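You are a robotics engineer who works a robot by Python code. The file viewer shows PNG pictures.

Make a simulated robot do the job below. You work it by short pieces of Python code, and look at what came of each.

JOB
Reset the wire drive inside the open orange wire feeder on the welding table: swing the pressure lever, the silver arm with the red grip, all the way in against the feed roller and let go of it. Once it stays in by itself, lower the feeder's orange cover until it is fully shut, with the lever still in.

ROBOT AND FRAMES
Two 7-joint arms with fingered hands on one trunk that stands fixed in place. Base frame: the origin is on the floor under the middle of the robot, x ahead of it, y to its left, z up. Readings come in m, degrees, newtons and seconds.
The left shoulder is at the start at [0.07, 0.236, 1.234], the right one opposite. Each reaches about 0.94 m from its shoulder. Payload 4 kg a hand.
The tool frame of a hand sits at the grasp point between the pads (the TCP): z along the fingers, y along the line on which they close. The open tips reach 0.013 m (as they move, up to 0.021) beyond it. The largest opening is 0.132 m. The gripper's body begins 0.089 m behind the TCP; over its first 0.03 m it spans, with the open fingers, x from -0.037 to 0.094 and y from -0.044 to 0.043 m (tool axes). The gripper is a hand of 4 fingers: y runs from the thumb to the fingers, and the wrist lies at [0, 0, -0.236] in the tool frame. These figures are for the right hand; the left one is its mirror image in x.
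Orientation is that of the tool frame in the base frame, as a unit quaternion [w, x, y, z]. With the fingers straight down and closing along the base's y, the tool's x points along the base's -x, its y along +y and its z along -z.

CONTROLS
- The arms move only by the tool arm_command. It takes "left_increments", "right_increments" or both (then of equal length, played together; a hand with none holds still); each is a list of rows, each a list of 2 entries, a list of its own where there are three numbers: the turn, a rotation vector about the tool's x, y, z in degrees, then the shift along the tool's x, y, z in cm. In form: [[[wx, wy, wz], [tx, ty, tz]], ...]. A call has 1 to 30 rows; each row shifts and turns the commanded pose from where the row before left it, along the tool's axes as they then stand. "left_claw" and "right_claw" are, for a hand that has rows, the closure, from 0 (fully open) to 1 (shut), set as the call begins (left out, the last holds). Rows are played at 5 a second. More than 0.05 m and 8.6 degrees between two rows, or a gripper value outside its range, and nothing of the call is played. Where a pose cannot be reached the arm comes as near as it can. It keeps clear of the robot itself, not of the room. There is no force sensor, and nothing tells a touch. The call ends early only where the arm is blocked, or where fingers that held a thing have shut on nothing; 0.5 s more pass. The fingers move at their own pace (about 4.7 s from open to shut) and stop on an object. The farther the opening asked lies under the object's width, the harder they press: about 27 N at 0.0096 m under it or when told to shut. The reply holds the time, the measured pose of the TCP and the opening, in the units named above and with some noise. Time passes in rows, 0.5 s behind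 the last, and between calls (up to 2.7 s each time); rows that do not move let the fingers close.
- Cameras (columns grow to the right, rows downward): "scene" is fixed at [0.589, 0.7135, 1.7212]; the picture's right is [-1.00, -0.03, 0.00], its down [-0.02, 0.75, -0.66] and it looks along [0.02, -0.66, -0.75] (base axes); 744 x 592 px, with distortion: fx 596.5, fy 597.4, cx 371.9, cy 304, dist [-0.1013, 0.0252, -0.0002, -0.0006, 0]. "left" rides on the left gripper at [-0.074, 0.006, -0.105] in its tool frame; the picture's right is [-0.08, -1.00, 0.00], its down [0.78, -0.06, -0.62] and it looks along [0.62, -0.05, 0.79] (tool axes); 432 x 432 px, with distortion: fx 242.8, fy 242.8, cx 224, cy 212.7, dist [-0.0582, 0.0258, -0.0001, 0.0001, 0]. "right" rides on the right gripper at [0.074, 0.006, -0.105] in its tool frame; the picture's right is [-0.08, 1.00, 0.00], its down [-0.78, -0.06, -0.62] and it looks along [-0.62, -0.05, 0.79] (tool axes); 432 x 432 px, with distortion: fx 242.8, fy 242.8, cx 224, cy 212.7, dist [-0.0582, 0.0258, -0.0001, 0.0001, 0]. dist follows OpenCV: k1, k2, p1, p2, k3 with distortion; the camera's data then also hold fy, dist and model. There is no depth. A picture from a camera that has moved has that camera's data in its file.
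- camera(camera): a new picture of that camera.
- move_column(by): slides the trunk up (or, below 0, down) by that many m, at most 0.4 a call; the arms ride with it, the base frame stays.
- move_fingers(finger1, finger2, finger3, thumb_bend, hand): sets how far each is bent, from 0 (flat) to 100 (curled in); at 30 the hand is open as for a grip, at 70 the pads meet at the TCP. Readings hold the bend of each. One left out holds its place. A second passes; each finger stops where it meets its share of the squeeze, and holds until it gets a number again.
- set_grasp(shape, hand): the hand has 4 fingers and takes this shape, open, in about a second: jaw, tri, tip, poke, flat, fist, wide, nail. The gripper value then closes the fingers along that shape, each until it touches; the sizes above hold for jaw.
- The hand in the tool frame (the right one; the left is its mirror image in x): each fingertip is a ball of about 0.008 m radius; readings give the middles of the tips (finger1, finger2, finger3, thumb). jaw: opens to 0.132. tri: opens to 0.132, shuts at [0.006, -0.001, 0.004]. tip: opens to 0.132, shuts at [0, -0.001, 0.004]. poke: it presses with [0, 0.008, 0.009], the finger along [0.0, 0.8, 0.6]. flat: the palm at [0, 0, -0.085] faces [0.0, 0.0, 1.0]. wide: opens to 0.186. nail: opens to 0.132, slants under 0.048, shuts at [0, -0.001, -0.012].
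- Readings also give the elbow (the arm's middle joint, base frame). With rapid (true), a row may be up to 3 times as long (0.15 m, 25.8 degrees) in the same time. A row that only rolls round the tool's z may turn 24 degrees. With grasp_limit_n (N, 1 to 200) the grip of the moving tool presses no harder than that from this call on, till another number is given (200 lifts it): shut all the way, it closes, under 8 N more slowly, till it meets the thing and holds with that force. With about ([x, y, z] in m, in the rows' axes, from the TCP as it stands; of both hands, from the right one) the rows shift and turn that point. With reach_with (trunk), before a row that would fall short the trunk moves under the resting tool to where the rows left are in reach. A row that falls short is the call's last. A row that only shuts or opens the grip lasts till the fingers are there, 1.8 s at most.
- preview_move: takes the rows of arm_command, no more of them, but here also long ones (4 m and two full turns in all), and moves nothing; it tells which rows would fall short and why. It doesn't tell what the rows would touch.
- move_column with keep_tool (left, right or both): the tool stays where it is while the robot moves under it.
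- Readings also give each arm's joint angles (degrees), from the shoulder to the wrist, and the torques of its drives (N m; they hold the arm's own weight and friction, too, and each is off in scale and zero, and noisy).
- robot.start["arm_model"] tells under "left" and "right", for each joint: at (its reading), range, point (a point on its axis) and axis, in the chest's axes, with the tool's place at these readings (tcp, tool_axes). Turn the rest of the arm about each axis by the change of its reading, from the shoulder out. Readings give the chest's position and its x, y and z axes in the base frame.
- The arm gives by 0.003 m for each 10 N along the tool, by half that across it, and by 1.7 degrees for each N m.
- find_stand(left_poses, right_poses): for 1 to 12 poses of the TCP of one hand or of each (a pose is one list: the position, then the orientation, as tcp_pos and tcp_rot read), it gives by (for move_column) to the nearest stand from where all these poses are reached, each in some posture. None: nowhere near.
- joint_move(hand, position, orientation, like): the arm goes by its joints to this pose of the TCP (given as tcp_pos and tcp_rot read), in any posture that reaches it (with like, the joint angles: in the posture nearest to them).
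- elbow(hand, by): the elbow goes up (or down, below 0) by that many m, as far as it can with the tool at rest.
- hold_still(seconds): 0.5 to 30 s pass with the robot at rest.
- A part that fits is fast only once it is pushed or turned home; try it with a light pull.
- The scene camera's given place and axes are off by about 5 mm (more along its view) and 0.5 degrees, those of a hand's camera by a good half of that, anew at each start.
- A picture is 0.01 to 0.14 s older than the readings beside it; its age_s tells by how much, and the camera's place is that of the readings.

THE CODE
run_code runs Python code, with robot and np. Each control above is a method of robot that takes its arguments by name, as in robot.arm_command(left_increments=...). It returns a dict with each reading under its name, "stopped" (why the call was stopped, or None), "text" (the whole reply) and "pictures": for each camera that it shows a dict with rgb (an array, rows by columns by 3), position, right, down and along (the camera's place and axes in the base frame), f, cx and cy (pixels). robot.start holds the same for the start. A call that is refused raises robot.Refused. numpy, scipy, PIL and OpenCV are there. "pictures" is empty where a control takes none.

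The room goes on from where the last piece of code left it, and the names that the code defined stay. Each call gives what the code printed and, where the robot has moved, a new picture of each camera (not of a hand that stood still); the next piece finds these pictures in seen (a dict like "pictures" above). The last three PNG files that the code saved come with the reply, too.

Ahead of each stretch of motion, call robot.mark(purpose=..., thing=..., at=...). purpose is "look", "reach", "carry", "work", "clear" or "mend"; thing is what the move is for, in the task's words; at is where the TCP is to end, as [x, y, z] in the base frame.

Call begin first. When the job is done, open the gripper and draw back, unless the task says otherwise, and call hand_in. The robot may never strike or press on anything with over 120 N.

Request:
begin()

```text
The code runs in /workdir/runs/start0.
t: 0.0
left_tcp_pos: [0.4556, 0.4633, 1.1775]
left_tcp_rot: [0.0, 0.0, 1.0, -0.001]
left_gripper_width: 0.1319
left_shape: jaw
left_bend: [30.0, 30.0, 30.0, 30.0]
left_fingertips: [[-0.0224, 0.0737, 0.0048], [0.0002, 0.0744, 0.0053], [0.0232, 0.074, 0.0049], [0.0001, -0.0758, 0.0035]]
left_joint angles: [-9.8, 142.7, 7.1, 98.7, -70.7, 49.4, -154.0]
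left_joint torques: [10.33, 8.53, 4.2, -5.05, 0.06, -0.15, 0.0]
left_elbow: [0.15, 0.4462, 1.5066]
right_tcp_pos: [0.4841, -0.0307, 1.2623]
right_tcp_rot: [-0.001, 0.0, 1.0, -0.001]
right_gripper_width: 0.1317
right_shape: jaw
right_bend: [30.0, 30.0, 30.0, 30.0]
right_fingertips: [[0.0234, 0.0742, 0.0048], [0.0001, 0.0747, 0.0051], [-0.0227, 0.0741, 0.0048], [0.0003, -0.0751, 0.0041]]
right_joint angles: [149.3, 4.6, -118.2, 81.5, -83.7, 60.9, 64.6]
right_joint torques: [13.59, 5.0, 3.79, -7.19, -0.06, 0.1, -0.22]
right_elbow: [0.2595, -0.2409, 1.5251]
trunk travel left (down, up): [-0.714, 0.226]
chest position: [0.0039, 0.0021, 1.2338]
chest axes: [[1.0, -0.0002, -0.0029], [0.0002, 1.0, -0.0015], [0.0029, 0.0015, 1.0]]
at 0 s; pictures: scene, right, left
```

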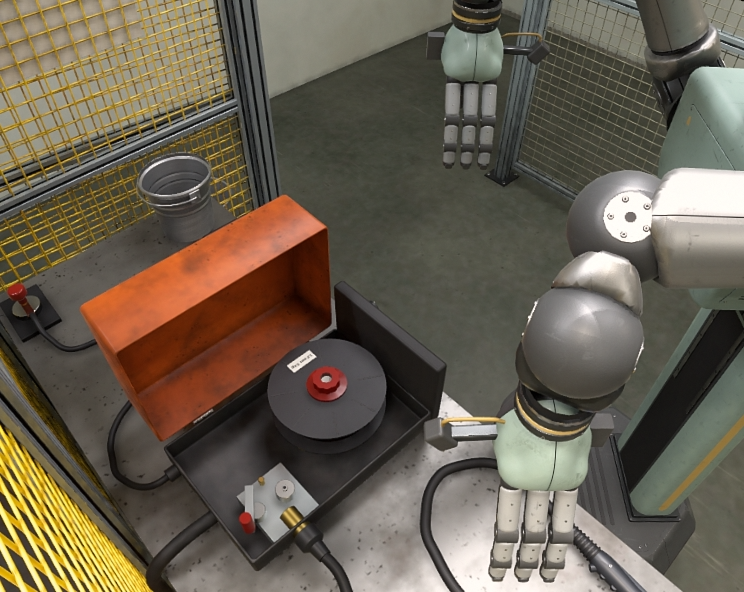

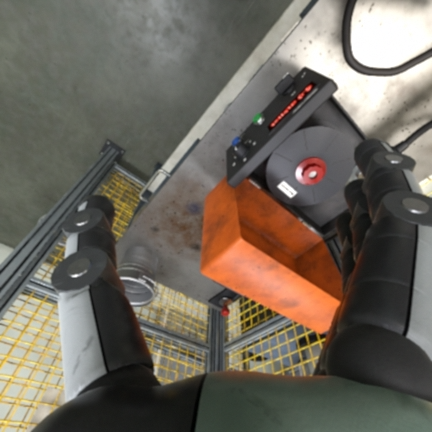

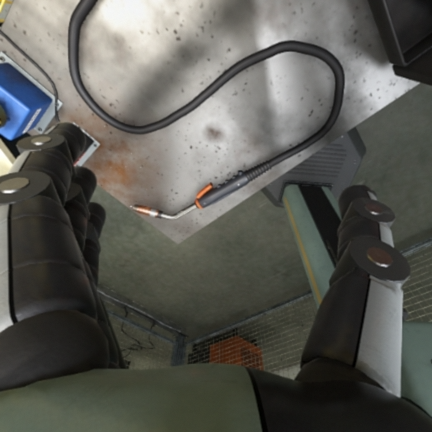

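```python
import cv2, json
from PIL import Image
S=robot.start
print(S.keys())
for k,p in S['pictures'].items():
    print(k,{a:(b if a!='rgb' else b.shape) for a,b in p.items()})
print(S['arm_model'])
def crop(p,x0,y0,x1,y1,s,name,grid=None):
    im=Image.fromarray(p['rgb'][y0:y1,x0:x1]).resize(((x1-x0)*s,(y1-y0)*s),Image.BICUBIC)
    a=np.array(im)
    if grid:
        for x in range((x0//grid+1)*grid,x1,grid):
            X=int((x-x0+.5)*s); cv2.line(a,(X,0),(X,8),(0,255,255),1); cv2.putText(a,str(x),(X-12,20),0,.4,(0,255,255),1)
        for y in range((y0//grid+1)*grid,y1,grid):
            Y=int((y-y0+.5)*s); cv2.line(a,(0,Y),(8,Y),(0,255,255),1); cv2.putText(a,str(y),(10,Y+4),0,.4,(0,255,255),1)
    Image.fromarray(a).save(name)
P0=S['pictures']
crop(P0['scene'],210,440,350,580,7,'a.png',10)
crop(P0['scene'],60,170,470,592,3,'b.png',20)
crop(P0['right'],180,50,400,350,4,'c.png',20)
```

```text
dict_keys(['stopped', 'text', 't', 'left_tcp_pos', 'left_tcp_rot', 'left_gripper_width', 'left_shape', 'left_bend', 'left_fingertips', 'left_joint angles', 'left_joint torques', 'left_elbow', 'right_tcp_pos', 'right_tcp_rot', 'right_gripper_width', 'right_shape', 'right_bend', 'right_fingertips', 'right_joint angles', 'right_joint torques', 'right_elbow', 'trunk travel left (down, up)', 'chest position', 'chest axes', 'pictures', 'arm_model'])
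scene {'position': array([0.589 , 0.7135, 1.7212]), 'right': array([-0.9996, -0.0273,  0.    ]), 'down': array([-0.0204,  0.7486, -0.6627]), 'along': array([ 0.0181, -0.6624, -0.7489]), 'f': 596.5, 'cx': 371.9, 'cy': 304.0, 'fy': 597.4, 'dist': array([-0.1013,  0.0252, -0.0002, -0.0006,  0.    ]), 'model': 'radial', 'age_s': 0.058, 'rgb': (592, 744, 3)}
right {'position': array([ 0.4103, -0.0259,  1.3688]), 'right': array([ 0.0782,  0.997 , -0.0019]), 'down': array([ 0.7861, -0.0605,  0.615 ]), 'along': array([ 0.613 , -0.0496, -0.7885]), 'f': 242.8, 'cx': 224.0, 'cy': 212.7, 'fy': 242.8, 'dist': array([-0.0582,  0.0258, -0.0001,  0.0001,  0.    ]), 'model': 'radial', 'age_s': 0.033, 'rgb': (432, 432, 3)}
left {'position': array([0.5297, 0.4682, 1.2843]), 'right': array([ 0.0766, -0.997 ,  0.0018]), 'down': array([-0.7844, -0.0592,  0.6174]), 'along': array([-0.6154, -0.0487, -0.7867]), 'f': 242.8, 'cx': 224.0, 'cy': 212.7, 'fy': 242.8, 'dist': array([-0.0582,  0.0258, -0.0001,  0.0001,  0.    ]), 'model': 'radial', 'age_s': 0.043, 'rgb': (432, 432, 3)}
{'left': {'at': [-9.83, 142.71, 7.12, 98.66, -70.74, 49.45, -153.99], 'range': [[-66.0, 170.0], [-23.0, 147.0], [-147.0, 147.0], [2.0, 144.0], [-84.0, 84.0], [-115.0, 115.0], [-172.0, 172.0]], 'point': [[0.0664, 0.1604, 0.0007], [0.0664, 0.2337, 0.0008], [0.0804, 0.2967, 0.0826], [0.1439, 0.4406, 0.2706], [0.4216, 0.4061, 0.2357], [0.448, 0.4598, 0.1849], [0.4482, 0.4599, 0.1299]], 'axis': [[0.0, -1.0, -0.0015], [0.9858, 0.0003, -0.1679], [-0.1336, -0.6047, -0.7851], [0.0212, 0.7903, -0.6123], [-0.2813, -0.583, -0.7622], [-0.8987, 0.4386, -0.0038], [-0.005, -0.0017, 1.0]], 'slides': [False, False, False, False, False, False, False], 'tcp': [0.4491, 0.4602, -0.0514], 'tool_axes': [[-1.0, 0.0001, -0.005], [0.0001, 1.0, 0.0017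], [0.005, 0.0017, -1.0]]}, 'right': {'at': [149.27, 4.61, -118.24, 81.51, -83.7, 60.87, 64.58], 'range': [[-66.0, 170.0], [-23.0, 147.0], [-147.0, 147.0], [2.0, 144.0], [-84.0, 84.0], [-115.0, 115.0], [-172.0, 172.0]], 'point': [[0.0664, -0.1641, 0.0002], [0.0664, -0.2374, 0.0001], [0.1192, -0.2459, 0.0895], [0.2564, -0.2381, 0.2926], [0.4139, -0.0047, 0.3062], [0.476, -0.0341, 0.2682], [0.4763, -0.034, 0.2132]], 'axis': [[0.0, -1.0, -0.0015], [0.8611, 0.0008, -0.5085], [0.5068, -0.0816, 0.8582], [-0.7392, 0.471, 0.4814], [0.4358, -0.2104, 0.8751], [0.4292, 0.9032, 0.0034], [0.0045, 0.0017, -1.0]], 'slides': [False, False, False, False, False, False, False], 'tcp': [0.4771, -0.0337, 0.0318], 'tool_axes': [[-1.0, 0.0, -0.0045], [0.0, 1.0, 0.0017], [0.0045, 0.0017, -1.0]]}}
at 0 s; pictures: a.png, b.png, c.png
```

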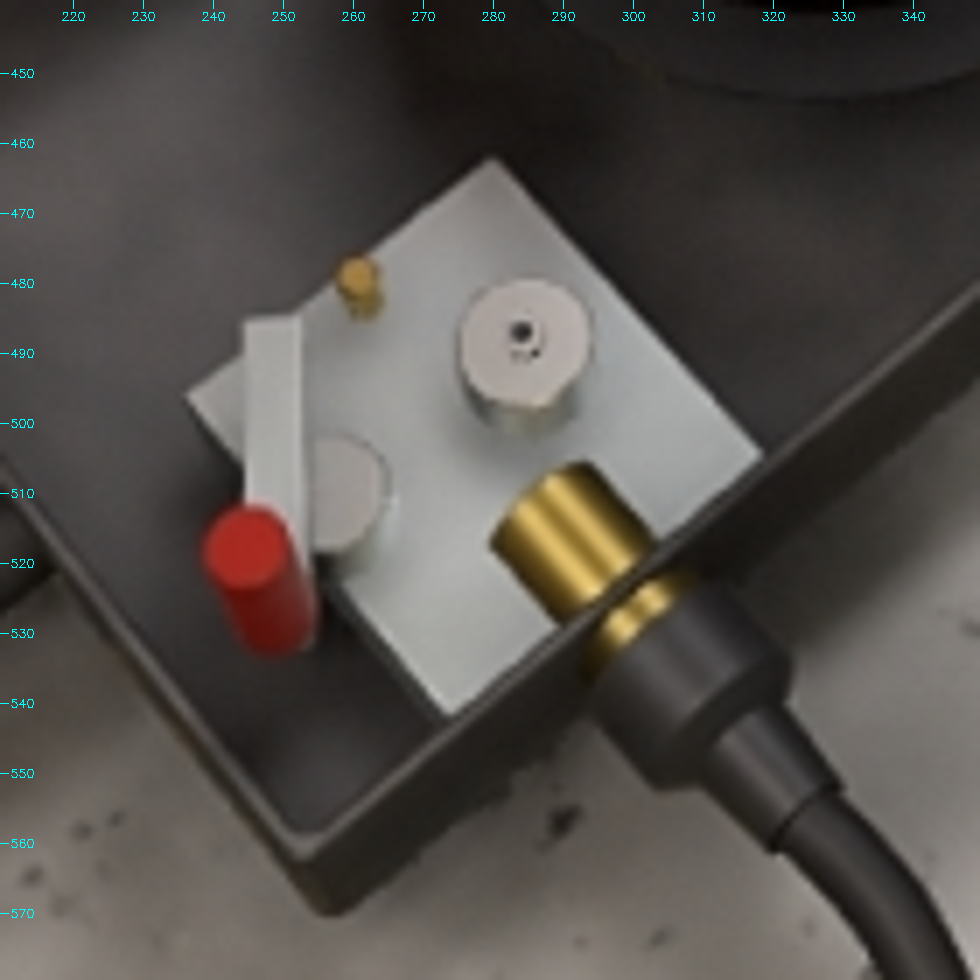

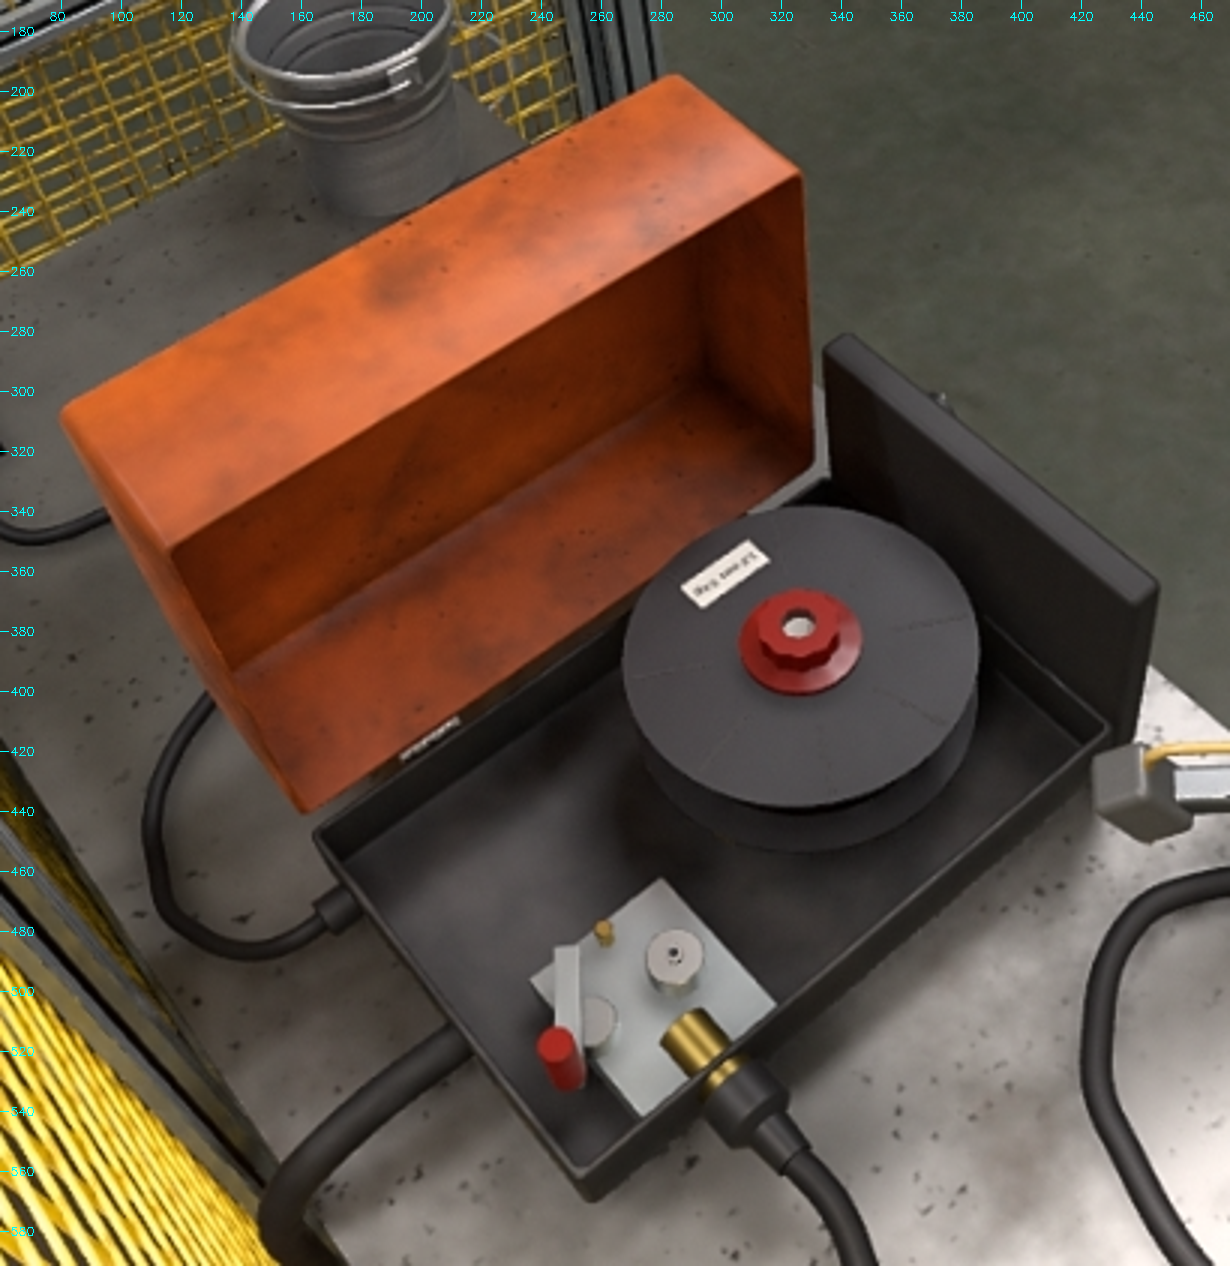

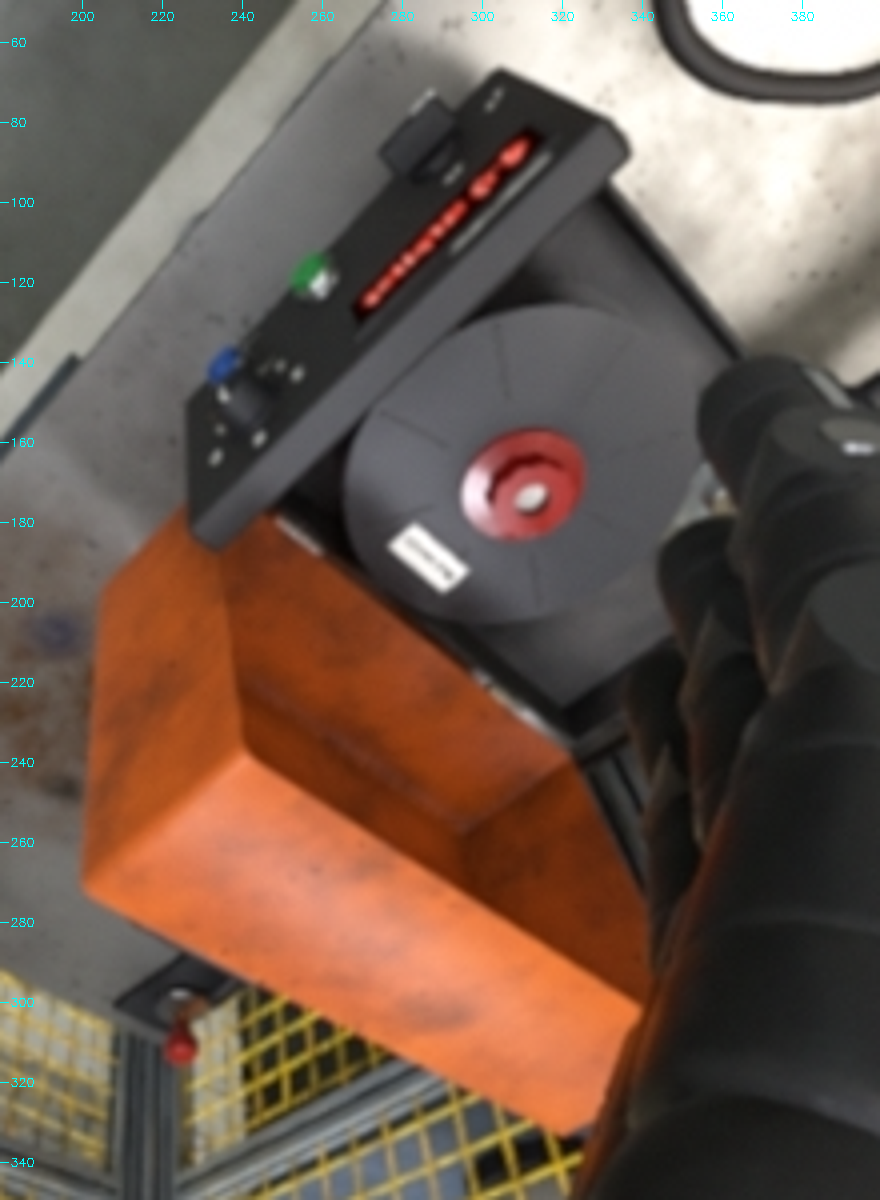

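```python
from scipy.spatial.transform import Rotation as Rot
np.set_printoptions(precision=4,suppress=True)
def ray(p,u,v):
    K=np.array([[p['f'],0,p['cx']],[0,p['fy'],p['cy']],[0,0,1]])
    n=cv2.undistortPoints(np.array([[[u,v]]],float),K,np.array(p['dist'])).ravel()
    d=n[0]*p['right']+n[1]*p['down']+p['along']
    return np.array(p['position']),d/np.linalg.norm(d)
def proj(p,X):
    X=np.atleast_2d(X)-p['position']
    c=np.stack([X@p['right'],X@p['down'],X@p['along']],1)
    K=np.array([[p['f'],0,p['cx']],[0,p['fy'],p['cy']],[0,0,1]])
    return cv2.projectPoints(c,np.zeros(3),np.zeros(3),K,np.array(p['dist']))[0].reshape(-1,2)
def tri(*obs):
    A=np.zeros((3,3));b=np.zeros(3)
    for p,uv in obs:
        o,d=ray(p,*uv);M=np.eye(3)-np.outer(d,d);A+=M;b+=M@o
    X=np.linalg.solve(A,b)
    return X,[ (proj(p,X)[0]-uv).round(1) for p,uv in obs]
def onz(p,uv,z):
    o,d=ray(p,*uv);return o+d*(z-o[2])/d[2]
sc,rc,lc=P0['scene'],P0['right'],P0['left']
pts={'hub':((326,378.5),(312,173.5)),'lipA':((327,228),(241,237)),'outA':((285,194),(200,271)),'lipB':((116.5,353),(340,301)),'outB':((80,306),(322,334)),
'p1':((342,281),(227,182)),'p2':((334,287),(233,187)),'p3':((446,364),(332,79)),'p4':((439,371),(337,88)),'lowB':((161,440),(322,238)),'label':((301.5,361),(286.5,189)),'innerB':((137,394),(295,257)),'hinge':((203,416),(306,224))}
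for k,(a,b) in pts.items(): print(k,*tri((sc,a),(rc,b)))
crop(lc,330,0,432,120,8,'a.png',10)
```

```text
hub [0.6829 0.1482 0.8933] [array([-1. , -0.6]), array([ 0.4, -0.8])]
lipA [ 0.6838 -0.019   1.08  ] [array([-1.1, -1.3]), array([ 0.7, -1.6])]
outA [ 0.7606 -0.0974  1.0853] [array([-0.3, -0.6]), array([ 0.3, -0.6])]
lipB [0.97   0.2173 1.0383] [array([1.4, 1.7]), array([-0.4,  1.2])]
outB [1.0263 0.1688 1.0884] [array([-0.1, -0.2]), array([ 0.1, -0.2])]
p1 [ 0.6661 -0.0397  0.9336] [array([-1. , -0.8]), array([ 0.4, -1.1])]
p2 [ 0.6805 -0.0278  0.9305] [array([-1.3, -1.1]), array([ 0.5, -1.4])]
p3 [0.4866 0.1427 0.9337] [array([-1.5, -0.4]), array([ 0.7, -1.7])]
p4 [0.4997 0.1547 0.9315] [array([-2.3, -0.7]), array([ 1.1, -2.6])]
lowB [0.9591 0.2376 0.8235] [array([0.4, 0.4]), array([-0.1,  0.3])]
label [0.7312 0.0994 0.8747] [array([-1.1, -0.8]), array([ 0.4, -1. ])]
innerB [1.0204 0.1565 0.8394] [array([-0.3, -0.3]), array([ 0.1, -0.2])]
hinge [0.9007 0.1825 0.8163] [array([-0.4, -0.3]), array([ 0.1, -0.3])]
at 0 s; pictures: a.png
```

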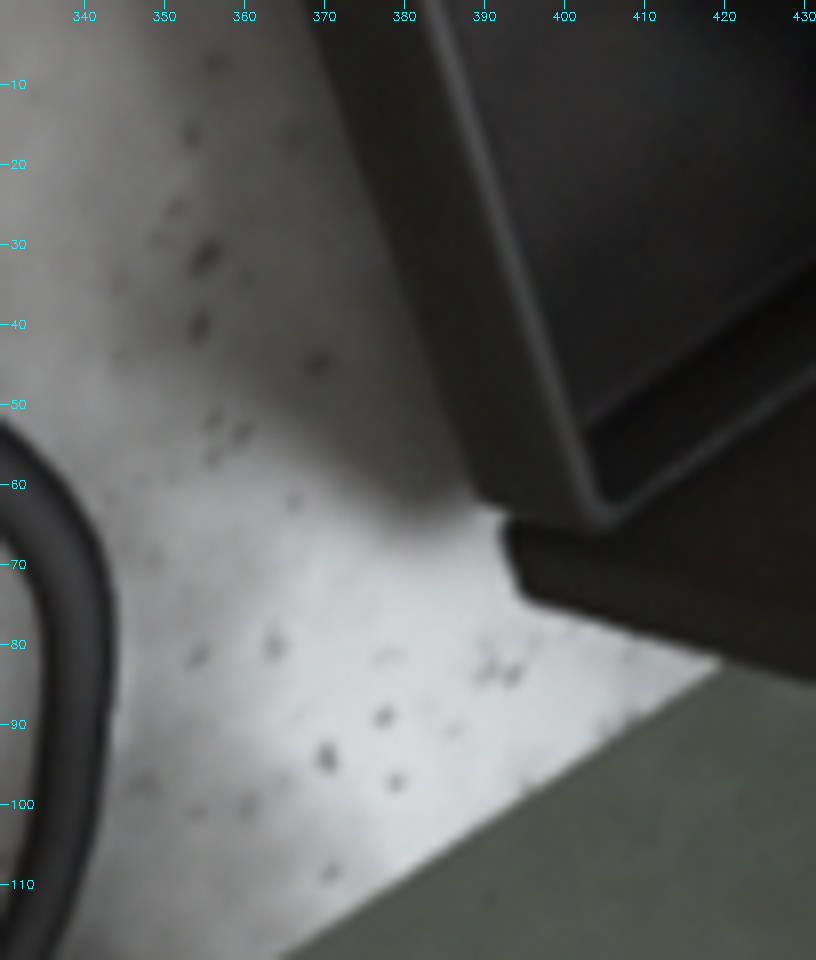

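```python
print(tri((sc,(429,412)),(lc,(404,65))))
from scipy.optimize import least_squares
def model(q):
    x,y,z,yaw,L,W,H,th,g=q
    a=np.array([np.cos(yaw),np.sin(yaw),0]);b=np.array([-np.sin(yaw),np.cos(yaw),0]);k=np.array([0,0,1.])
    O=np.array([x,y,z])
    r=np.cos(th)*b+np.sin(th)*k;n=-np.sin(th)*b+np.cos(th)*k
    return dict(lipA=O+(W+g)*r,outA=O+(W+g)*r+H*n,lipB=O+L*a+(W+g)*r,outB=O+L*a+(W+g)*r+H*n,lowA=O+g*r,lowB=O+L*a+g*r,
      tHB=O+L*a+g*b,tFB=O+L*a+(W+g)*b,tFA=O+(W+g)*b,tHA=O+g*b,inA=O+g*r+H*n,inB=O+g*r+H*n+L*a)
obs=[(sc,'lipA',(327,228)),(rc,'lipA',(241,237)),(sc,'outA',(285,193.5)),(rc,'outA',(199.5,271.5)),(sc,'lipB',(116.5,353)),(sc,'outB',(79,306)),(rc,'outB',(322,335)),
(sc,'lowB',(161,441)),(rc,'lowB',(322,238)),(sc,'lowA',(331,325)),(sc,'tHB',(163.5,448)),(sc,'tFB',(253,562)),(sc,'tFA',(430,412)),(lc,'tFA',(404,65.5))]
def res(q):
    m=model(q);return np.concatenate([proj(p,m[k])[0]-uv for p,k,uv in obs])
f=least_squares(res,[.69,-.03,.82,.78,.38,.25,.11,1.55,.005]);print(f.x,np.degrees(f.x[[3,7]]));print(f.fun.reshape(-1,2).round(1))
for k,v in model(f.x).items():print(k,v)
Q=f.x
O=Q[:3];A=np.array([np.cos(Q[3]),np.sin(Q[3]),0]);B=np.array([-A[1],A[0],0]);K=np.array([0,0,1.])
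def F(X): X=np.array(X)-O; return np.array([X@A,X@B,X[2]+O[2]])
def Wd(a,b,z): return O+a*A+b*B+(z-O[2])*K
for n,uv in dict(griptop=(245,517.5),gripbase=(248.5,528),armend=(248.5,485),roller=(284.5,488.5),proller=(256,510),pl1=(280,462),pl2=(236,496),pin=(260.5,479)).items():
    print(n,[F(onz(sc,uv,z)) for z in (.8,.83,.86,.89)])
```

```text
(array([0.5072, 0.1876, 0.8584]), [array([ 0.4, -0.3]), array([-0.3, -0.6])])
[ 0.6902 -0.0267  0.8165  0.7803  0.3784  0.258   0.1117  1.527   0.0074] [44.7078 87.491 ]
[[-0.1 -1.8]
 [ 1.1 -1.7]
 [-0.3 -0.8]
 [ 0.5 -0.6]
 [-2.   1. ]
 [-0.7  0.4]
 [-0.5 -1.3]
 [ 0.1  0.4]
 [ 0.6  0.3]
 [-0.5 -1.2]
 [ 0.9 -1.7]
 [ 1.1 -1.4]
 [-0.8 -0.4]
 [-1.8 -0.2]]
lipA [ 0.682  -0.0184  1.0816]
outA [ 0.7606 -0.0978  1.0865]
lipB [0.951  0.2478 1.0816]
outB [1.0295 0.1684 1.0865]
lowA [ 0.69   -0.0265  0.8239]
lowB [0.9589 0.2397 0.8239]
tHB [0.9539 0.2448 0.8165]
tFB [0.7724 0.4281 0.8165]
tFA [0.5035 0.1619 0.8165]
tHA [ 0.685  -0.0214  0.8165]
inA [ 0.7685 -0.1058  0.8288]
inB [1.0374 0.1604 0.8288]
griptop [array([0.3473, 0.1946, 0.8   ]), array([0.3507, 0.2077, 0.83  ]), array([0.354 , 0.2208, 0.86  ]), array([0.3573, 0.2339, 0.89  ])]
gripbase [array([0.3533, 0.2122, 0.8   ]), array([0.3564, 0.2248, 0.83  ]), array([0.3595, 0.2373, 0.86  ]), array([0.3627, 0.2498, 0.89  ])]
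armend [array([0.3106, 0.1533, 0.8   ]), array([0.3151, 0.1677, 0.83  ]), array([0.3196, 0.1822, 0.86  ]), array([0.3241, 0.1967, 0.89  ])]
roller [array([0.2706, 0.1983, 0.8   ]), array([0.2764, 0.2113, 0.83  ]), array([0.2822, 0.2242, 0.86  ]), array([0.288 , 0.2372, 0.89  ])]
proller [array([0.3269, 0.1963, 0.8   ]), array([0.3309, 0.2094, 0.83  ]), array([0.3349, 0.2224, 0.86  ]), array([0.3389, 0.2355, 0.89  ])]
pl1 [array([0.2469, 0.1556, 0.8   ]), array([0.2534, 0.1699, 0.83  ]), array([0.26  , 0.1843, 0.86  ]), array([0.2666, 0.1987, 0.89  ])]
pl2 [array([0.337 , 0.1551, 0.8   ]), array([0.3406, 0.1695, 0.83  ]), array([0.3443, 0.1839, 0.86  ]), array([0.3479, 0.1983, 0.89  ])]
pin [array([0.2896, 0.1581, 0.8   ]), array([0.2948, 0.1724, 0.83  ]), array([0.2999, 0.1867, 0.86  ]), array([0.3051, 0.201 , 0.89  ])]
at 0 s; pictures: none, as the robot has not moved
```

```python
AM=S['arm_model']
CH=np.array(S['chest position']);CA=np.array(S['chest axes']).T
def fk(h,q,ch=None):
    m=AM[h];R=np.eye(3);t=np.zeros(3);pts=[]
    for i in range(7):
        p=np.array(m['point'][i]);pts.append(R@p+t)
        ax=np.array(m['axis'][i]);ax=ax/np.linalg.norm(ax)
        Ri=Rot.from_rotvec(ax*np.radians(q[i]-m['at'][i])).as_matrix()
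        t=t+R@(p-Ri@p);R=R@Ri
    c=CH if ch is None else ch
    return c+CA@(R@np.array(m['tcp'])+t),CA@R@np.array(m['tool_axes']).T,[c+CA@p for p in pts]
def ik(h,p,R,q0,ch=None):
    rg=np.array(AM[h]['range']);q0=np.clip(q0,rg[:,0]+2.1,rg[:,1]-2.1)
    def r(q):
        a,b,_=fk(h,q,ch);return np.concatenate([(a-p)*1000,Rot.from_matrix(b@R.T).as_rotvec()*300,(q-q0)*.01])
    f=least_squares(r,q0,bounds=(rg[:,0]+2,rg[:,1]-2),max_nfev=60);return f.x,np.linalg.norm(f.fun[:6])
def q2R(q): return Rot.from_quat([q[1],q[2],q[3],q[0]]).as_matrix()
def R2q(R): x=Rot.from_matrix(R).as_quat();return [float(x[3]),float(x[0]),float(x[1]),float(x[2])]
def rot(ax,d): ax=np.array(ax,float);return Rot.from_rotvec(ax/np.linalg.norm(ax)*np.radians(d)).as_matrix()
RD=np.diag([-1.,1,-1])
def rows_of(p,R,poses):
    out=[]
    for p1,R1 in poses:
        out.append([np.degrees(Rot.from_matrix(R.T@R1).as_rotvec()).tolist(),(100*R.T@(p1-p)).tolist()]);p,R=p1,R1
    return out
G=Wd(.355,.222,.85);print(G)
pL,RL=np.array(S['left_tcp_pos']),q2R(S['left_tcp_rot'])
pR,RR=np.array(S['right_tcp_pos']),q2R(S['right_tcp_rot'])
for yaw in (-63,0,27):
  for lean in (20,25,30,35,40):
    R=rot([-.2,.98,0],-lean)@rot(K,yaw)@RD
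    q,e=ik('left',G,R,np.array(S['left_joint angles']))
    print(yaw,lean,q.round(0),round(e,1),robot.find_stand(left_poses=[list(map(float,G))+R2q(R)])['text'][:150])
```

```text
[0.7863 0.3808 0.85  ]
-63 20 [ -64.  145.   20.   83.  -18.    5. -170.] 147.2 by: -0.1
-63 25 [ -64.  145.   22.   86.  -20.   -2. -170.] 141.2 by: -0.1
-63 30 [ -64.  145.   23.   88.  -22.   -9. -170.] 135.9 by: -0.1
-63 35 [ -64.  145.   24.   91.  -23.  -15. -170.] 131.6 by: -0.2
-63 40 [ -64.  145.   24.   93.  -24.  -20. -170.] 128.7 by: -0.2
0 20 [ -64.  145.   24.   79.  -25.   10. -131.] 91.3 by: -0.1
0 25 [ -64.  145.   23.   80.  -22.    5. -130.] 83.1 by: -0.1
0 30 [ -64.  145.   22.   82.  -20.   -0. -129.] 76.5 by: -0.1
0 35 [ -64.  145.   21.   84.  -17.   -5. -129.] 71.9 by: -0.2
0 40 [ -64.  145.   20.   86.  -14.  -10. -129.] 69.4 by: -0.2
27 20 [ -64.  145.   24.   79.  -25.   10. -104.] 91.3 by: -0.1
27 25 [ -64.  145.   23.   80.  -22.    5. -103.] 83.1 by: -0.1
27 30 [ -64.  145.   22.   82.  -20.   -0. -102.] 76.5 by: -0.1
27 35 [ -64.  145.   21.   84.  -17.   -5. -102.] 71.9 by: -0.2
27 40 [ -64.  145.   20.   86.  -14.  -10. -102.] 69.4 by: -0.2
at 0 s; pictures: scene
```

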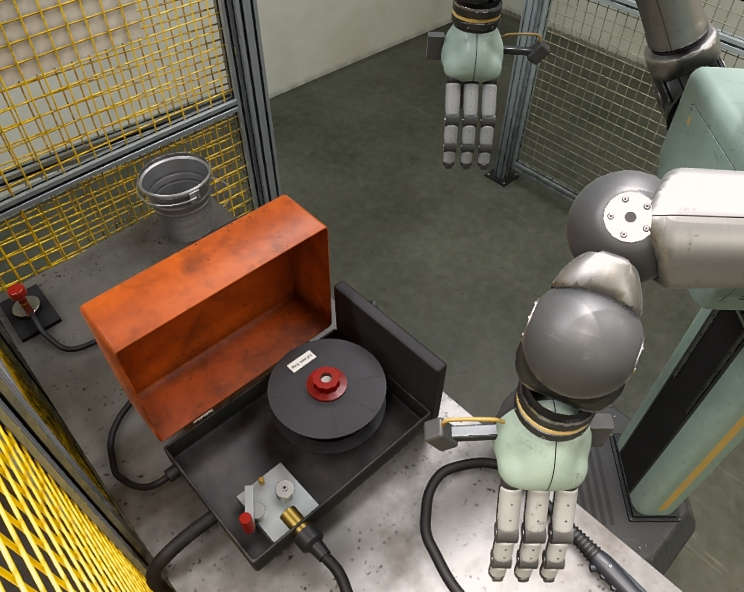

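```python
qL0=np.array(S['left_joint angles']);qR0=np.array(S['right_joint angles'])
rng=np.random.default_rng(0)
for dz in (0,-.1,-.15,-.25,-.35):
  for yaw in (-63,10):
    for lean in (20,30):
      R=rot([-.2,.98,0],-lean)@rot(K,yaw)@RD
      s=''
      for q0 in (qL0,np.array([80,20,-30,40,20,-50,0.]),np.array([100,30,-100,40,70,-30,0.])):
        q,e=ik('left',G,R,q0,CH+dz*K); s+=f' {q.round(0).astype(int)} {e:.0f} |'
      print(dz,yaw,lean,s)
R=rot([-.2,.98,0],-30)@rot(K,-63)@RD
print(robot.preview_move(left_increments=rows_of(pL,RL,[(G-0.12*R[:,2],R)]))['text'])
R=rot([-.2,.98,0],-30)@rot(K,10)@RD
print(robot.preview_move(left_increments=rows_of(pL,RL,[(G-0.12*R[:,2],R)]))['text'])
```

```text
0 -63 20  [ -64  145   20   83  -18    5 -170] 147 | [ 52   6   9  47  19 -79  -3] 0 | [ 56   3  12  43  34 -75 -19] 0 |
0 -63 30  [ -64  145   23   88  -22   -9 -170] 136 | [ 43   4  11  61  16 -73  -1] 0 | [ 45   1  15  59  28 -71 -16] 0 |
0 10 20  [ -64  145   24   79  -25   10 -121] 91 | [ 60   1  19  36  47 -68  39] 0 | [ 61   0  20  36  48 -67  38] 0 |
0 10 30  [ -64  145   22   82  -20    0 -119] 77 | [ 51  -5  24  55  44 -64  36] 0 | [ 51  -5  24  55  44 -64  35] 0 |
-0.1 -63 20  [ -56  145   23   86  -25    7 -170] 140 | [ 57   8   3  54  26 -91  -7] 0 | [ 62   5   3  46  49 -87 -29] 0 |
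-0.1 -63 30  [ -57  145   27   91  -31   -7 -170] 125 | [ 48   6   6  67  24 -86  -6] 0 | [ 52   3   7  63  47 -83 -28] 0 |
-0.1 10 20  [ -64  145   37   71  -40   15 -128] 51 | [ 66   3   8  40  60 -81  32] 0 | [ 67   2  10  38  62 -79  29] 0 |
-0.1 10 30  [ -64  145   35   74  -35    6 -125] 28 | [ 56   0  12  58  60 -77  29] 0 | [ 57  -1  13  57  62 -75  26] 0 |
-0.15 -63 20  [ -50  145   23   88  -28    9 -170] 140 | [ 61   9   0  55  27 -97  -7] 0 | [ 67   7  -2  45  54 -93 -32] 0 |
-0.15 -63 30  [ -51  145   27   93  -33   -5 -170] 123 | [ 52   8   3  68  27 -91  -7] 0 | [ 57   6   1  62  54 -89 -32] 0 |
-0.15 10 20  [ -64  145   45   66  -50   16 -134] 41 | [ 71   5   2  38  64 -88  30] 0 | [ 72   4   4  36  67 -85  27] 0 |
-0.15 10 30  [ -64  145   43   70  -45    8 -131] 14 | [ 60   3   4  57  66 -85  27] 0 | [ 62   2   7  55  70 -82  22] 0 |
-0.25 -63 20  [ -41  145   22   89  -31   16 -170] 147 | [  71   11   -4   52   27 -105   -6] 0 | [  78   10  -11   39   58 -102  -34] 0 |
-0.25 -63 30  [ -41  145   26   94  -37    2 -170] 128 | [  62   11   -3   67   29 -101   -6] 0 | [  69   11  -11   57   64 -101  -37] 0 |
-0.25 10 20  [ -64  145   63   57  -69   13 -147] 39 | [ 82   7  -8  31  67 -97  30] 0 | [ 84   6  -6  27  70 -94  27] 0 |
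-0.25 10 30  [ -64  145   62   60  -64    7 -143] 7 | [  69   11  -11   55   68 -100   33] 0 | [ 74   8  -9  47  82 -96  17] 0 |
-0.35 -63 20  [ -32  145   21   87  -31   24 -170] 163 | [  85   12   -7   42   25 -108   -5] 0 | [  93    9  -12   26   51 -104  -29] 0 |
-0.35 -63 30  [ -32  145   26   93  -38    9 -170] 143 | [  75   13   -6   60   27 -107   -5] 0 | [  82   13  -18   47   64 -108  -36] 0 |
-0.35 10 20  [ -63  145   79   51  -82    4 -155] 58 | [  96    8  -11   20   55 -100   40] 0 | [ 97   7  -9  18  56 -98  39] 0 |
-0.35 10 30  [ -64  145   82   52  -79   -2 -154] 23 | [  82   13  -17   48   63 -108   38] 0 | [  89    9  -15   34   81 -102   18] 0 |
left hand would fall short: row 1 (row 1: joint 2, 7 at its end (1 is at the shoulder); short by 0.092 m and 17.0 degrees; another posture of the arm reaches the last pose; with reach_with the robot looks for a place from which the rows are in reach)
left fingertips at the last pose, as now bent (base frame): [[0.795, 0.38, 0.99], [0.786, 0.401, 0.987], [0.776, 0.421, 0.984], [0.67, 0.336, 0.916]]
every row is in reach
left fingertips at the last pose, as now bent (base frame): [[0.736, 0.445, 0.964], [0.716, 0.442, 0.953], [0.696, 0.438, 0.941], [0.742, 0.294, 0.951]]
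at 0 s; pictures: scene
```

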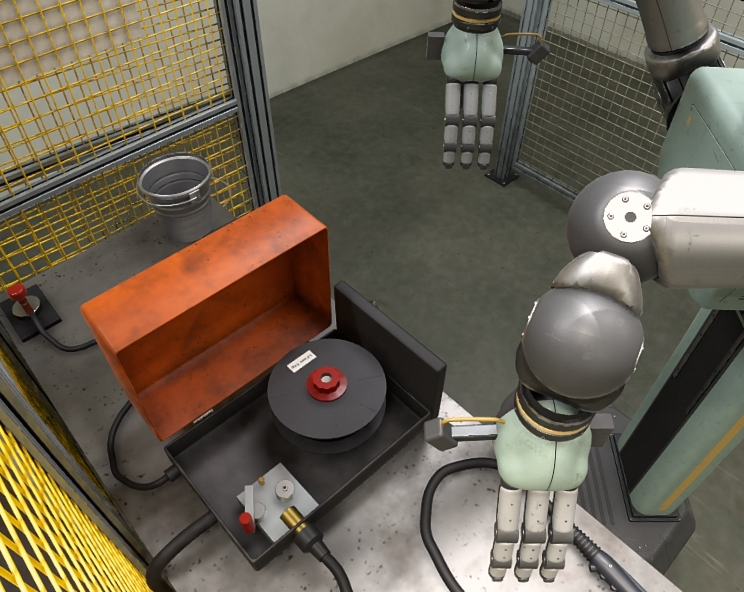

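```python
Rg=rot([-.2,.98,0],-22)@rot(K,-63)@RD
pre=G-0.13*Rg[:,2];print(pre)
for q0 in ([52,6,9,47,19,-79,-3],[70,30,-30,60,-20,-70,0],[70,50,-50,60,-40,-60,0],[100,60,-110,60,60,30,-100],[120,30,-110,60,-70,30,-100],[120,30,110,60,70,30,100],[70,50,50,60,40,-60,0]):
    q1,e=ik('left',pre,Rg,np.array(q0,float));print(q1.round(0),round(e,1))
    if e>2: continue
    for s in np.linspace(0,1,7):
        p,R,pts=fk('left',qL0+(q1-qL0)*s);print('   ',p,R[:,2],'elbow',pts[3])
```

```text
[0.7386 0.3711 0.9705]
[  47.   10.    1.   75.   21. -101.   -0.] 0.0
    [0.453  0.4622 1.1803] [ 0.0027  0.0007 -1.    ] elbow [0.1485 0.4431 1.5033]
    [0.5649 0.543  1.1921] [ 0.5548 -0.0369 -0.8312] elbow [0.1027 0.5331 1.4134]
    [0.6473 0.6287 1.2307] [ 0.9     0.0875 -0.4271] elbow [0.0927 0.5789 1.2922]
    [0.6788 0.7142 1.2298] [ 0.909   0.393  -0.1387] elbow [0.1256 0.5738 1.1684]
    [0.692  0.7364 1.145 ] [ 0.7241  0.6454 -0.2433] elbow [0.193  0.5185 1.0708]
    [0.7206 0.6234 1.0239] [ 0.544   0.5523 -0.6317] elbow [0.2743 0.4212 1.0204]
    [0.7386 0.3711 0.9705] [ 0.367   0.0749 -0.9272] elbow [0.342  0.2964 1.024 ]
[  46.    9.    7.   76.    3. -101.   14.] 0.0
    [0.453  0.4622 1.1803] [ 0.0027  0.0007 -1.    ] elbow [0.1485 0.4431 1.5033]
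    [0.5555 0.5436 1.1881] [ 0.5256 -0.0276 -0.8503] elbow [0.1029 0.5335 1.4126]
    [0.6343 0.6262 1.2143] [ 0.8634  0.087  -0.4971] elbow [0.0931 0.5792 1.2904]
    [0.6723 0.7019 1.2048] [ 0.9038  0.353  -0.2421] elbow [0.1259 0.5732 1.1656]
    [0.695  0.7155 1.1253] [ 0.7569  0.5683 -0.3227] elbow [0.193  0.5165 1.0674]
    [0.7258 0.6058 1.0176] [ 0.5795  0.4851 -0.655 ] elbow [0.2736 0.4176 1.0167]
    [0.7386 0.3711 0.9705] [ 0.367   0.0749 -0.9272] elbow [0.3402 0.2913 1.0203]
[  47.    8.   10.   76.   -6. -101.   20.] 0.0
    [0.453  0.4622 1.1803] [ 0.0027  0.0007 -1.    ] elbow [0.1485 0.4431 1.5033]
    [0.5512 0.5445 1.1873] [ 0.5135 -0.0224 -0.8578] elbow [0.1028 0.5337 1.4123]
    [0.6275 0.6268 1.2085] [ 0.8456  0.0894 -0.5263] elbow [0.0931 0.5793 1.2897]
    [0.6673 0.6988 1.1944] [ 0.8958  0.3384 -0.2882] elbow [0.1262 0.5729 1.1646]
    [0.6938 0.7081 1.116 ] [ 0.7638  0.5347 -0.3615] elbow [0.1937 0.5156 1.0665]
    [0.7266 0.5986 1.014 ] [ 0.5896  0.453  -0.6687] elbow [0.2745 0.416  1.0162]
    [0.7386 0.3711 0.9705] [ 0.367   0.0749 -0.9272] elbow [0.3409 0.2891 1.0205]
[  82.   26. -145.    4.   15.   73. -170.] 185.0
[ 121.   26. -145.   87.  -48.    1. -170.] 105.0
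[130.   9. 145. 101.  40.  -3. 170.] 183.1
[  47.   10.   -0.   74.   27. -101.   -4.] 0.0
    [0.453  0.4622 1.1803] [ 0.0027  0.0007 -1.    ] elbow [0.1485 0.4431 1.5033]
    [0.5679 0.5432 1.194 ] [ 0.5648 -0.0393 -0.8243] elbow [0.1024 0.533  1.4137]
    [0.6509 0.6306 1.2369] [ 0.9106  0.0894 -0.4035] elbow [0.0925 0.5788 1.2927]
    [0.6794 0.7196 1.2382] [ 0.9069  0.4078 -0.1058] elbow [0.1256 0.574  1.1693]
    [0.6895 0.7442 1.1509] [ 0.7087  0.6702 -0.2204] elbow [0.1935 0.5191 1.0722]
    [0.718  0.6293 1.0253] [ 0.5291  0.5722 -0.6266] elbow [0.2752 0.4223 1.0222]
    [0.7386 0.3711 0.9705] [ 0.367   0.0749 -0.9272] elbow [0.3434 0.2979 1.0262]
at 0 s; pictures: none, as the robot has not moved
```

```python
for uv in [(175,590),(90,465),(20,350)]: print('table far edge',F(onz(sc,uv,.77)))
for uv in [(445,392),(680,590)]: print('table near edge',F(onz(sc,uv,.77)))
print('table near edge by left cam',[F(onz(lc,uv,.77)) for uv in [(419,82),(180,242)]], 'right cam',[F(onz(rc,uv,.77)) for uv in [(275,52),(200,140)]])
def dev(h,q0,q1):
    a=fk(h,q0)[0];b=fk(h,q1)[0];d=(b-a)/np.linalg.norm(b-a);m=0;zm=9
    for s in np.linspace(0,1,15):
        p=fk(h,q0+(q1-q0)*s)[0];v=p-a;t=np.clip(v@d,0,np.linalg.norm(b-a));m=max(m,np.linalg.norm(v-t*d));zm=min(zm,p[2])
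    return round(m,3),round(zm,3)
rg=np.array(AM['left']['range'])
for lean in (22,30):
    Rg=rot([-.2,.98,0],-lean)@rot(K,-63)@RD
    pre=G-0.11*Rg[:,2];out=[]
    for i in range(60):
        q1,e=ik('left',pre,Rg,rng.uniform(rg[:,0],rg[:,1]))
        if e<1: out.append((dev('left',qL0,q1),q1.round(0).tolist(),fk('left',q1)[2][3].round(2).tolist()))
    print(lean)
    for o in sorted(out)[::3]:print(o)
```

```text
table far edge [0.4924 0.2032 0.77  ]
table far edge [ 0.4936 -0.0803  0.77  ]
table far edge [ 0.4882 -0.4199  0.77  ]
table near edge [-0.0759  0.2395  0.77  ]
table near edge [-0.0712  0.7406  0.77  ]
table near edge by left cam [array([-0.0736,  0.2287,  0.77  ]), array([-0.0739,  0.8968,  0.77  ])] right cam [array([-0.0921,  0.236 ,  0.77  ]), array([-0.0937, -0.019 ,  0.77  ])]
22
((np.float64(0.249), np.float64(0.823)), [112.0, 32.0, -137.0, 67.0, -49.0, 13.0, 157.0], [0.36, 0.4, 1.33])
((np.float64(0.254), np.float64(0.863)), [95.0, 39.0, -97.0, 60.0, -69.0, -7.0, 138.0], [0.36, 0.43, 1.25])
((np.float64(0.257), np.float64(0.876)), [88.0, 39.0, -82.0, 57.0, -75.0, -16.0, 132.0], [0.36, 0.43, 1.23])
((np.float64(0.261), np.float64(0.895)), [77.0, 36.0, -56.0, 53.0, -82.0, -33.0, 124.0], [0.36, 0.42, 1.18])
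((np.float64(0.261), np.float64(0.895)), [77.0, 36.0, -56.0, 53.0, -82.0, -33.0, 124.0], [0.36, 0.42, 1.18])
((np.float64(0.261), np.float64(0.895)), [77.0, 36.0, -56.0, 53.0, -82.0, -33.0, 124.0], [0.36, 0.42, 1.18])
((np.float64(0.379), np.float64(0.952)), [49.0, 10.0, -2.0, 69.0, 41.0, -98.0, -17.0], [0.35, 0.29, 1.03])
((np.float64(0.403), np.float64(0.952)), [52.0, 9.0, -5.0, 65.0, 56.0, -98.0, -29.0], [0.36, 0.29, 1.05])
((np.float64(0.778), np.float64(0.861)), [115.0, -5.0, 145.0, 70.0, 33.0, 21.0, -138.0], [0.4, 0.22, 1.36])
30
((np.float64(0.031), np.float64(0.945)), [-64.0, 143.0, 39.0, 81.0, -41.0, 0.0, 163.0], [0.34, 0.43, 1.34])
((np.float64(0.237), np.float64(0.914)), [60.0, 38.0, -35.0, 71.0, -82.0, -48.0, 123.0], [0.33, 0.44, 1.12])
((np.float64(0.238), np.float64(0.91)), [65.0, 42.0, -46.0, 72.0, -79.0, -41.0, 127.0], [0.33, 0.45, 1.14])
((np.float64(0.24), np.float64(0.903)), [71.0, 45.0, -59.0, 73.0, -75.0, -34.0, 131.0], [0.33, 0.46, 1.16])
((np.float64(0.243), np.float64(0.89)), [82.0, 47.0, -79.0, 75.0, -69.0, -24.0, 138.0], [0.33, 0.47, 1.21])
((np.float64(0.245), np.float64(0.945)), [41.0, 7.0, 18.0, 81.0, -46.0, -93.0, 53.0], [0.32, 0.29, 1.0])
((np.float64(0.257), np.float64(0.945)), [38.0, 7.0, 14.0, 84.0, -22.0, -93.0, 33.0], [0.31, 0.28, 0.98])
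((np.float64(0.28), np.float64(0.945)), [38.0, 7.0, 8.0, 85.0, 3.0, -93.0, 13.0], [0.31, 0.28, 0.98])
((np.float64(0.283), np.float64(0.945)), [38.0, 7.0, 8.0, 85.0, 6.0, -93.0, 11.0], [0.31, 0.28, 0.98])
((np.float64(0.315), np.float64(0.945)), [39.0, 8.0, 2.0, 83.0, 30.0, -93.0, -8.0], [0.31, 0.28, 0.99])
((np.float64(0.498), np.float64(0.945)), [67.0, -19.0, 50.0, 71.0, 81.0, -45.0, -93.0], [0.39, 0.15, 1.12])
((np.float64(0.71), np.float64(0.91)), [107.0, -19.0, 123.0, 80.0, 47.0, -3.0, -127.0], [0.4, 0.15, 1.32])
at 0 s; pictures: none, as the robot has not moved
```

```python
print('left, current branch')
for dz in (0,-.08,-.15,-.22):
  for az in (0,12,25):
    s=''
    for lean in (30,35,40,45,50):
      R=rot([-np.sin(np.radians(az)),np.cos(np.radians(az)),0],-lean)@rot(K,27)@RD
      q,e=ik('left',G,R,qL0,CH+dz*K); s+=f' {lean}: {e:.0f} {q[:2].round(0)} |'
    print(dz,az,s)
Wc,Hc=Q[5]+Q[8],Q[6]
def cov(th,a,r,n):
    t=np.radians(th);return O+a*A+r*(np.cos(t)*B+np.sin(t)*K)+n*(-np.sin(t)*B+np.cos(t)*K)
def covR(phi,lean,flip):
    t=np.radians(phi);m=np.cos(t)*B+np.sin(t)*K;tg=-np.sin(t)*B+np.cos(t)*K
    z=-m*np.cos(np.radians(lean))+A*np.sin(np.radians(lean));y=tg if flip else -tg
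    return np.stack([np.cross(y,z),y,z],1)
print('right')
for dz in (0,-.15):
 for flip in (0,1):
  for lean in (20,30,40,50,60):
    p1=cov(87.5,.05,Wc-.012,Hc-.025);R1=covR(87.5+28,lean,flip);q=qR0.copy();rv=Rot.from_matrix(RR.T@R1).as_rotvec();em=0
    for s in np.linspace(.2,1,5):
        q,e=ik('right',pR+(p1-pR)*s,RR@Rot.from_rotvec(rv*s).as_matrix(),q,CH+dz*K)
    qa,ea=q,e
    for th in np.linspace(75,0,6):
        q,e=ik('right',cov(th,.05,Wc-.012,Hc-.025),covR(th+28,lean,flip),q,CH+dz*K);em=max(e,em)
    print(dz,flip,lean,qa.round(0).astype(int),round(ea),q.round(0).astype(int),round(em))
```

```text
left, current branch
0 0  30: 71 [-64. 145.] | 35: 65 [-64. 145.] | 40: 62 [-64. 145.] | 45: 62 [-64. 145.] | 50: 64 [-64. 145.] |
0 12  30: 77 [-64. 145.] | 35: 72 [-64. 145.] | 40: 70 [-64. 145.] | 45: 70 [-64. 145.] | 50: 71 [-64. 145.] |
0 25  30: 88 [-64. 145.] | 35: 86 [-64. 145.] | 40: 84 [-64. 145.] | 45: 85 [-64. 145.] | 50: 88 [-64. 145.] |
-0.08 0  30: 28 [-64. 145.] | 35: 18 [-64. 145.] | 40: 11 [-64. 145.] | 45: 7 [-64. 145.] | 50: 6 [-64. 145.] |
-0.08 12  30: 36 [-64. 145.] | 35: 28 [-64. 145.] | 40: 22 [-64. 145.] | 45: 19 [-64. 145.] | 50: 18 [-64. 145.] |
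-0.08 25  30: 51 [-64. 145.] | 35: 45 [-64. 145.] | 40: 41 [-64. 145.] | 45: 40 [-64. 145.] | 50: 40 [-64. 145.] |
-0.15 0  30: 5 [-64. 145.] | 35: 0 [-61. 145.] | 40: 0 [-60. 142.] | 45: 0 [-60. 139.] | 50: 0 [-60. 137.] |
-0.15 12  30: 14 [-64. 145.] | 35: 3 [-64. 145.] | 40: 0 [-62. 145.] | 45: 0 [-60. 145.] | 50: 0 [-59. 144.] |
-0.15 25  30: 30 [-64. 145.] | 35: 22 [-64. 145.] | 40: 16 [-64. 145.] | 45: 11 [-64. 145.] | 50: 9 [-64. 145.] |
-0.22 0  30: 0 [-62. 145.] | 35: 0 [-55. 145.] | 40: 0 [-53. 142.] | 45: 0 [-52. 140.] | 50: 0 [-52. 137.] |
-0.22 12  30: 7 [-64. 145.] | 35: 0 [-60. 145.] | 40: 0 [-55. 145.] | 45: 0 [-53. 145.] | 50: 0 [-52. 143.] |
-0.22 25  30: 22 [-64. 145.] | 35: 11 [-64. 145.] | 40: 2 [-64. 145.] | 45: 0 [-62. 145.] | 50: 0 [-60. 145.] |
right
0 0 20 [ 100   -2 -145   15  -13   83   45] 13 [  55  -21  -90   66  -19 -109  -49] 55
0 0 30 [ 105    7 -132   33  -26   66   32] 0 [  53  -21  -81   67  -68 -108   -9] 28
0 0 40 [ 106   19 -121   52  -25   47   31] 0 [  57  -18  -88   73  -82 -102   10] 3
0 0 50 [ 104   28 -117   65  -17   33   33] 0 [  71  -17 -106   81  -82  -89   27] 0
0 0 60 [ 101   33 -116   74   -7   22   34] 0 [  84  -16 -123   92  -54  -83   20] 0
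0 1 20 [ 100   -6 -129    9  -71   71  170] 50 [  55  -21  -90   66  -19 -109  131] 72
0 1 30 [  99   -3 -115    9  -69   61  170] 21 [  54  -19  -84   69  -60 -107  165] 67
0 1 40 [ 97  -1 -93   4 -73  45 160] 0 [  60  -13  -93   80  -58 -100  170] 41
0 1 50 [ 80  22 -54  51 -67   8 170] 0 [  71   -9 -108   89  -43  -91  170] 0
0 1 60 [ 67  26 -42  65 -59   0 170] 0 [  83   -9 -126   96  -14  -85  162] 0
-0.15 0 20 [ 109   -2 -145   10    1   94   64] 30 [ 122  -21 -111   91  -82  -18   48] 111
-0.15 0 30 [ 108    0 -141   10    0   88   62] 1 [ 119  -21 -111   93  -82  -28   48] 83
-0.15 0 40 [ 118   14 -128   44  -22   62   42] 0 [ 116  -21 -111   96  -82  -38   48] 56
-0.15 0 50 [ 119   24 -121   60  -19   44   43] 0 [ 113  -21 -113   99  -82  -49   50] 31
-0.15 0 60 [ 117   32 -118   72  -12   30   44] 0 [ 112  -21 -116  103  -82  -60   54] 7
-0.15 1 20 [ 112   -7 -144    8  -76   90  170] 75 [  66  -20  -84   75    0 -113  104] 123
-0.15 1 30 [ 112   -4 -123    8  -77   72  170] 46 [  67  -14  -86   89    0 -113  106] 80
-0.15 1 40 [ 110    0 -106    8  -75   58  170] 15 [  61  -10  -77   96  -35 -109  130] 85
-0.15 1 50 [106   4 -59   4 -82  17 154] 5 [  63   -5  -78  102  -50 -101  145] 55
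-0.15 1 60 [ 80  17 -25  54 -78 -12 170] 0 [ 75  -1 -87 106 -63 -90 170] 19
at 0 s; pictures: none, as the robot has not moved
```

```python
def RLv(az,lean): return rot(K,az)@rot([0,1,0],-lean)@RD
G2=Wd(.312,.238,.85)
for dz in (-.12,-.15,-.18,-.21):
  for lean in (28,32,36):
    s=''
    for p,az in ((G,-20),(G,-12),(G2,15),(G2,22)):
        q,e=ik('left',p,RLv(az,lean),qL0,CH+dz*K); s+=f' {az}: {e:.0f} {q.round(0).astype(int)[[0,1,4,6]]} |'
    print(dz,lean,s)
crop(sc,0,280,220,592,4,'a.png',20)
```

```text
-0.12 28  -20: 16 [ -64  145  -24 -152] | -12: 15 [ -64  145  -28 -146] | 15: 4 [ -64  145  -47 -121] | 22: 13 [ -64  145  -50 -114] |
-0.12 32  -20: 6 [ -64  145  -17 -149] | -12: 4 [ -64  145  -23 -144] | 15: 0 [ -63  145  -44 -118] | 22: 7 [ -64  145  -49 -112] |
-0.12 36  -20: 0 [ -64  144  -12 -148] | -12: 0 [ -64  143  -19 -144] | 15: 0 [ -61  145  -39 -115] | 22: 2 [ -64  145  -47 -110] |
-0.15 28  -20: 8 [ -64  145  -31 -157] | -12: 7 [ -64  145  -35 -150] | 15: 0 [ -63  145  -52 -123] | 22: 6 [ -64  145  -56 -117] |
-0.15 32  -20: 0 [ -63  145  -23 -152] | -12: 0 [ -62  145  -27 -146] | 15: 0 [ -60  145  -46 -118] | 22: 0 [ -64  145  -54 -114] |
-0.15 36  -20: 0 [ -62  142  -19 -152] | -12: 0 [ -61  143  -22 -144] | 15: 0 [ -57  145  -42 -115] | 22: 0 [ -61  145  -50 -111] |
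-0.18 28  -20: 4 [ -64  145  -39 -162] | -12: 3 [ -64  145  -42 -155] | 15: 0 [ -60  145  -55 -124] | 22: 2 [ -64  145  -62 -120] |
-0.18 32  -20: 0 [ -60  145  -26 -153] | -12: 0 [ -60  145  -30 -147] | 15: 0 [ -57  145  -49 -119] | 22: 0 [ -61  145  -57 -115] |
-0.18 36  -20: 0 [ -59  142  -21 -152] | -12: 0 [ -57  143  -24 -144] | 15: 0 [ -54  145  -44 -116] | 22: 0 [ -58  145  -53 -111] |
-0.21 28  -20: 3 [ -64  145  -47 -167] | -12: 2 [ -64  145  -50 -160] | 15: 0 [ -59  145  -58 -126] | 22: 0 [ -64  145  -67 -123] |
-0.21 32  -20: 0 [ -58  145  -30 -155] | -12: 0 [ -57  145  -34 -149] | 15: 0 [ -54  145  -52 -120] | 22: 0 [ -59  145  -60 -117] |
-0.21 36  -20: 0 [ -56  143  -24 -152] | -12: 0 [ -54  144  -26 -144] | 15: 0 [ -52  145  -47 -116] | 22: 0 [ -56  145  -56 -112] |
at 0 s; pictures: a.png
```

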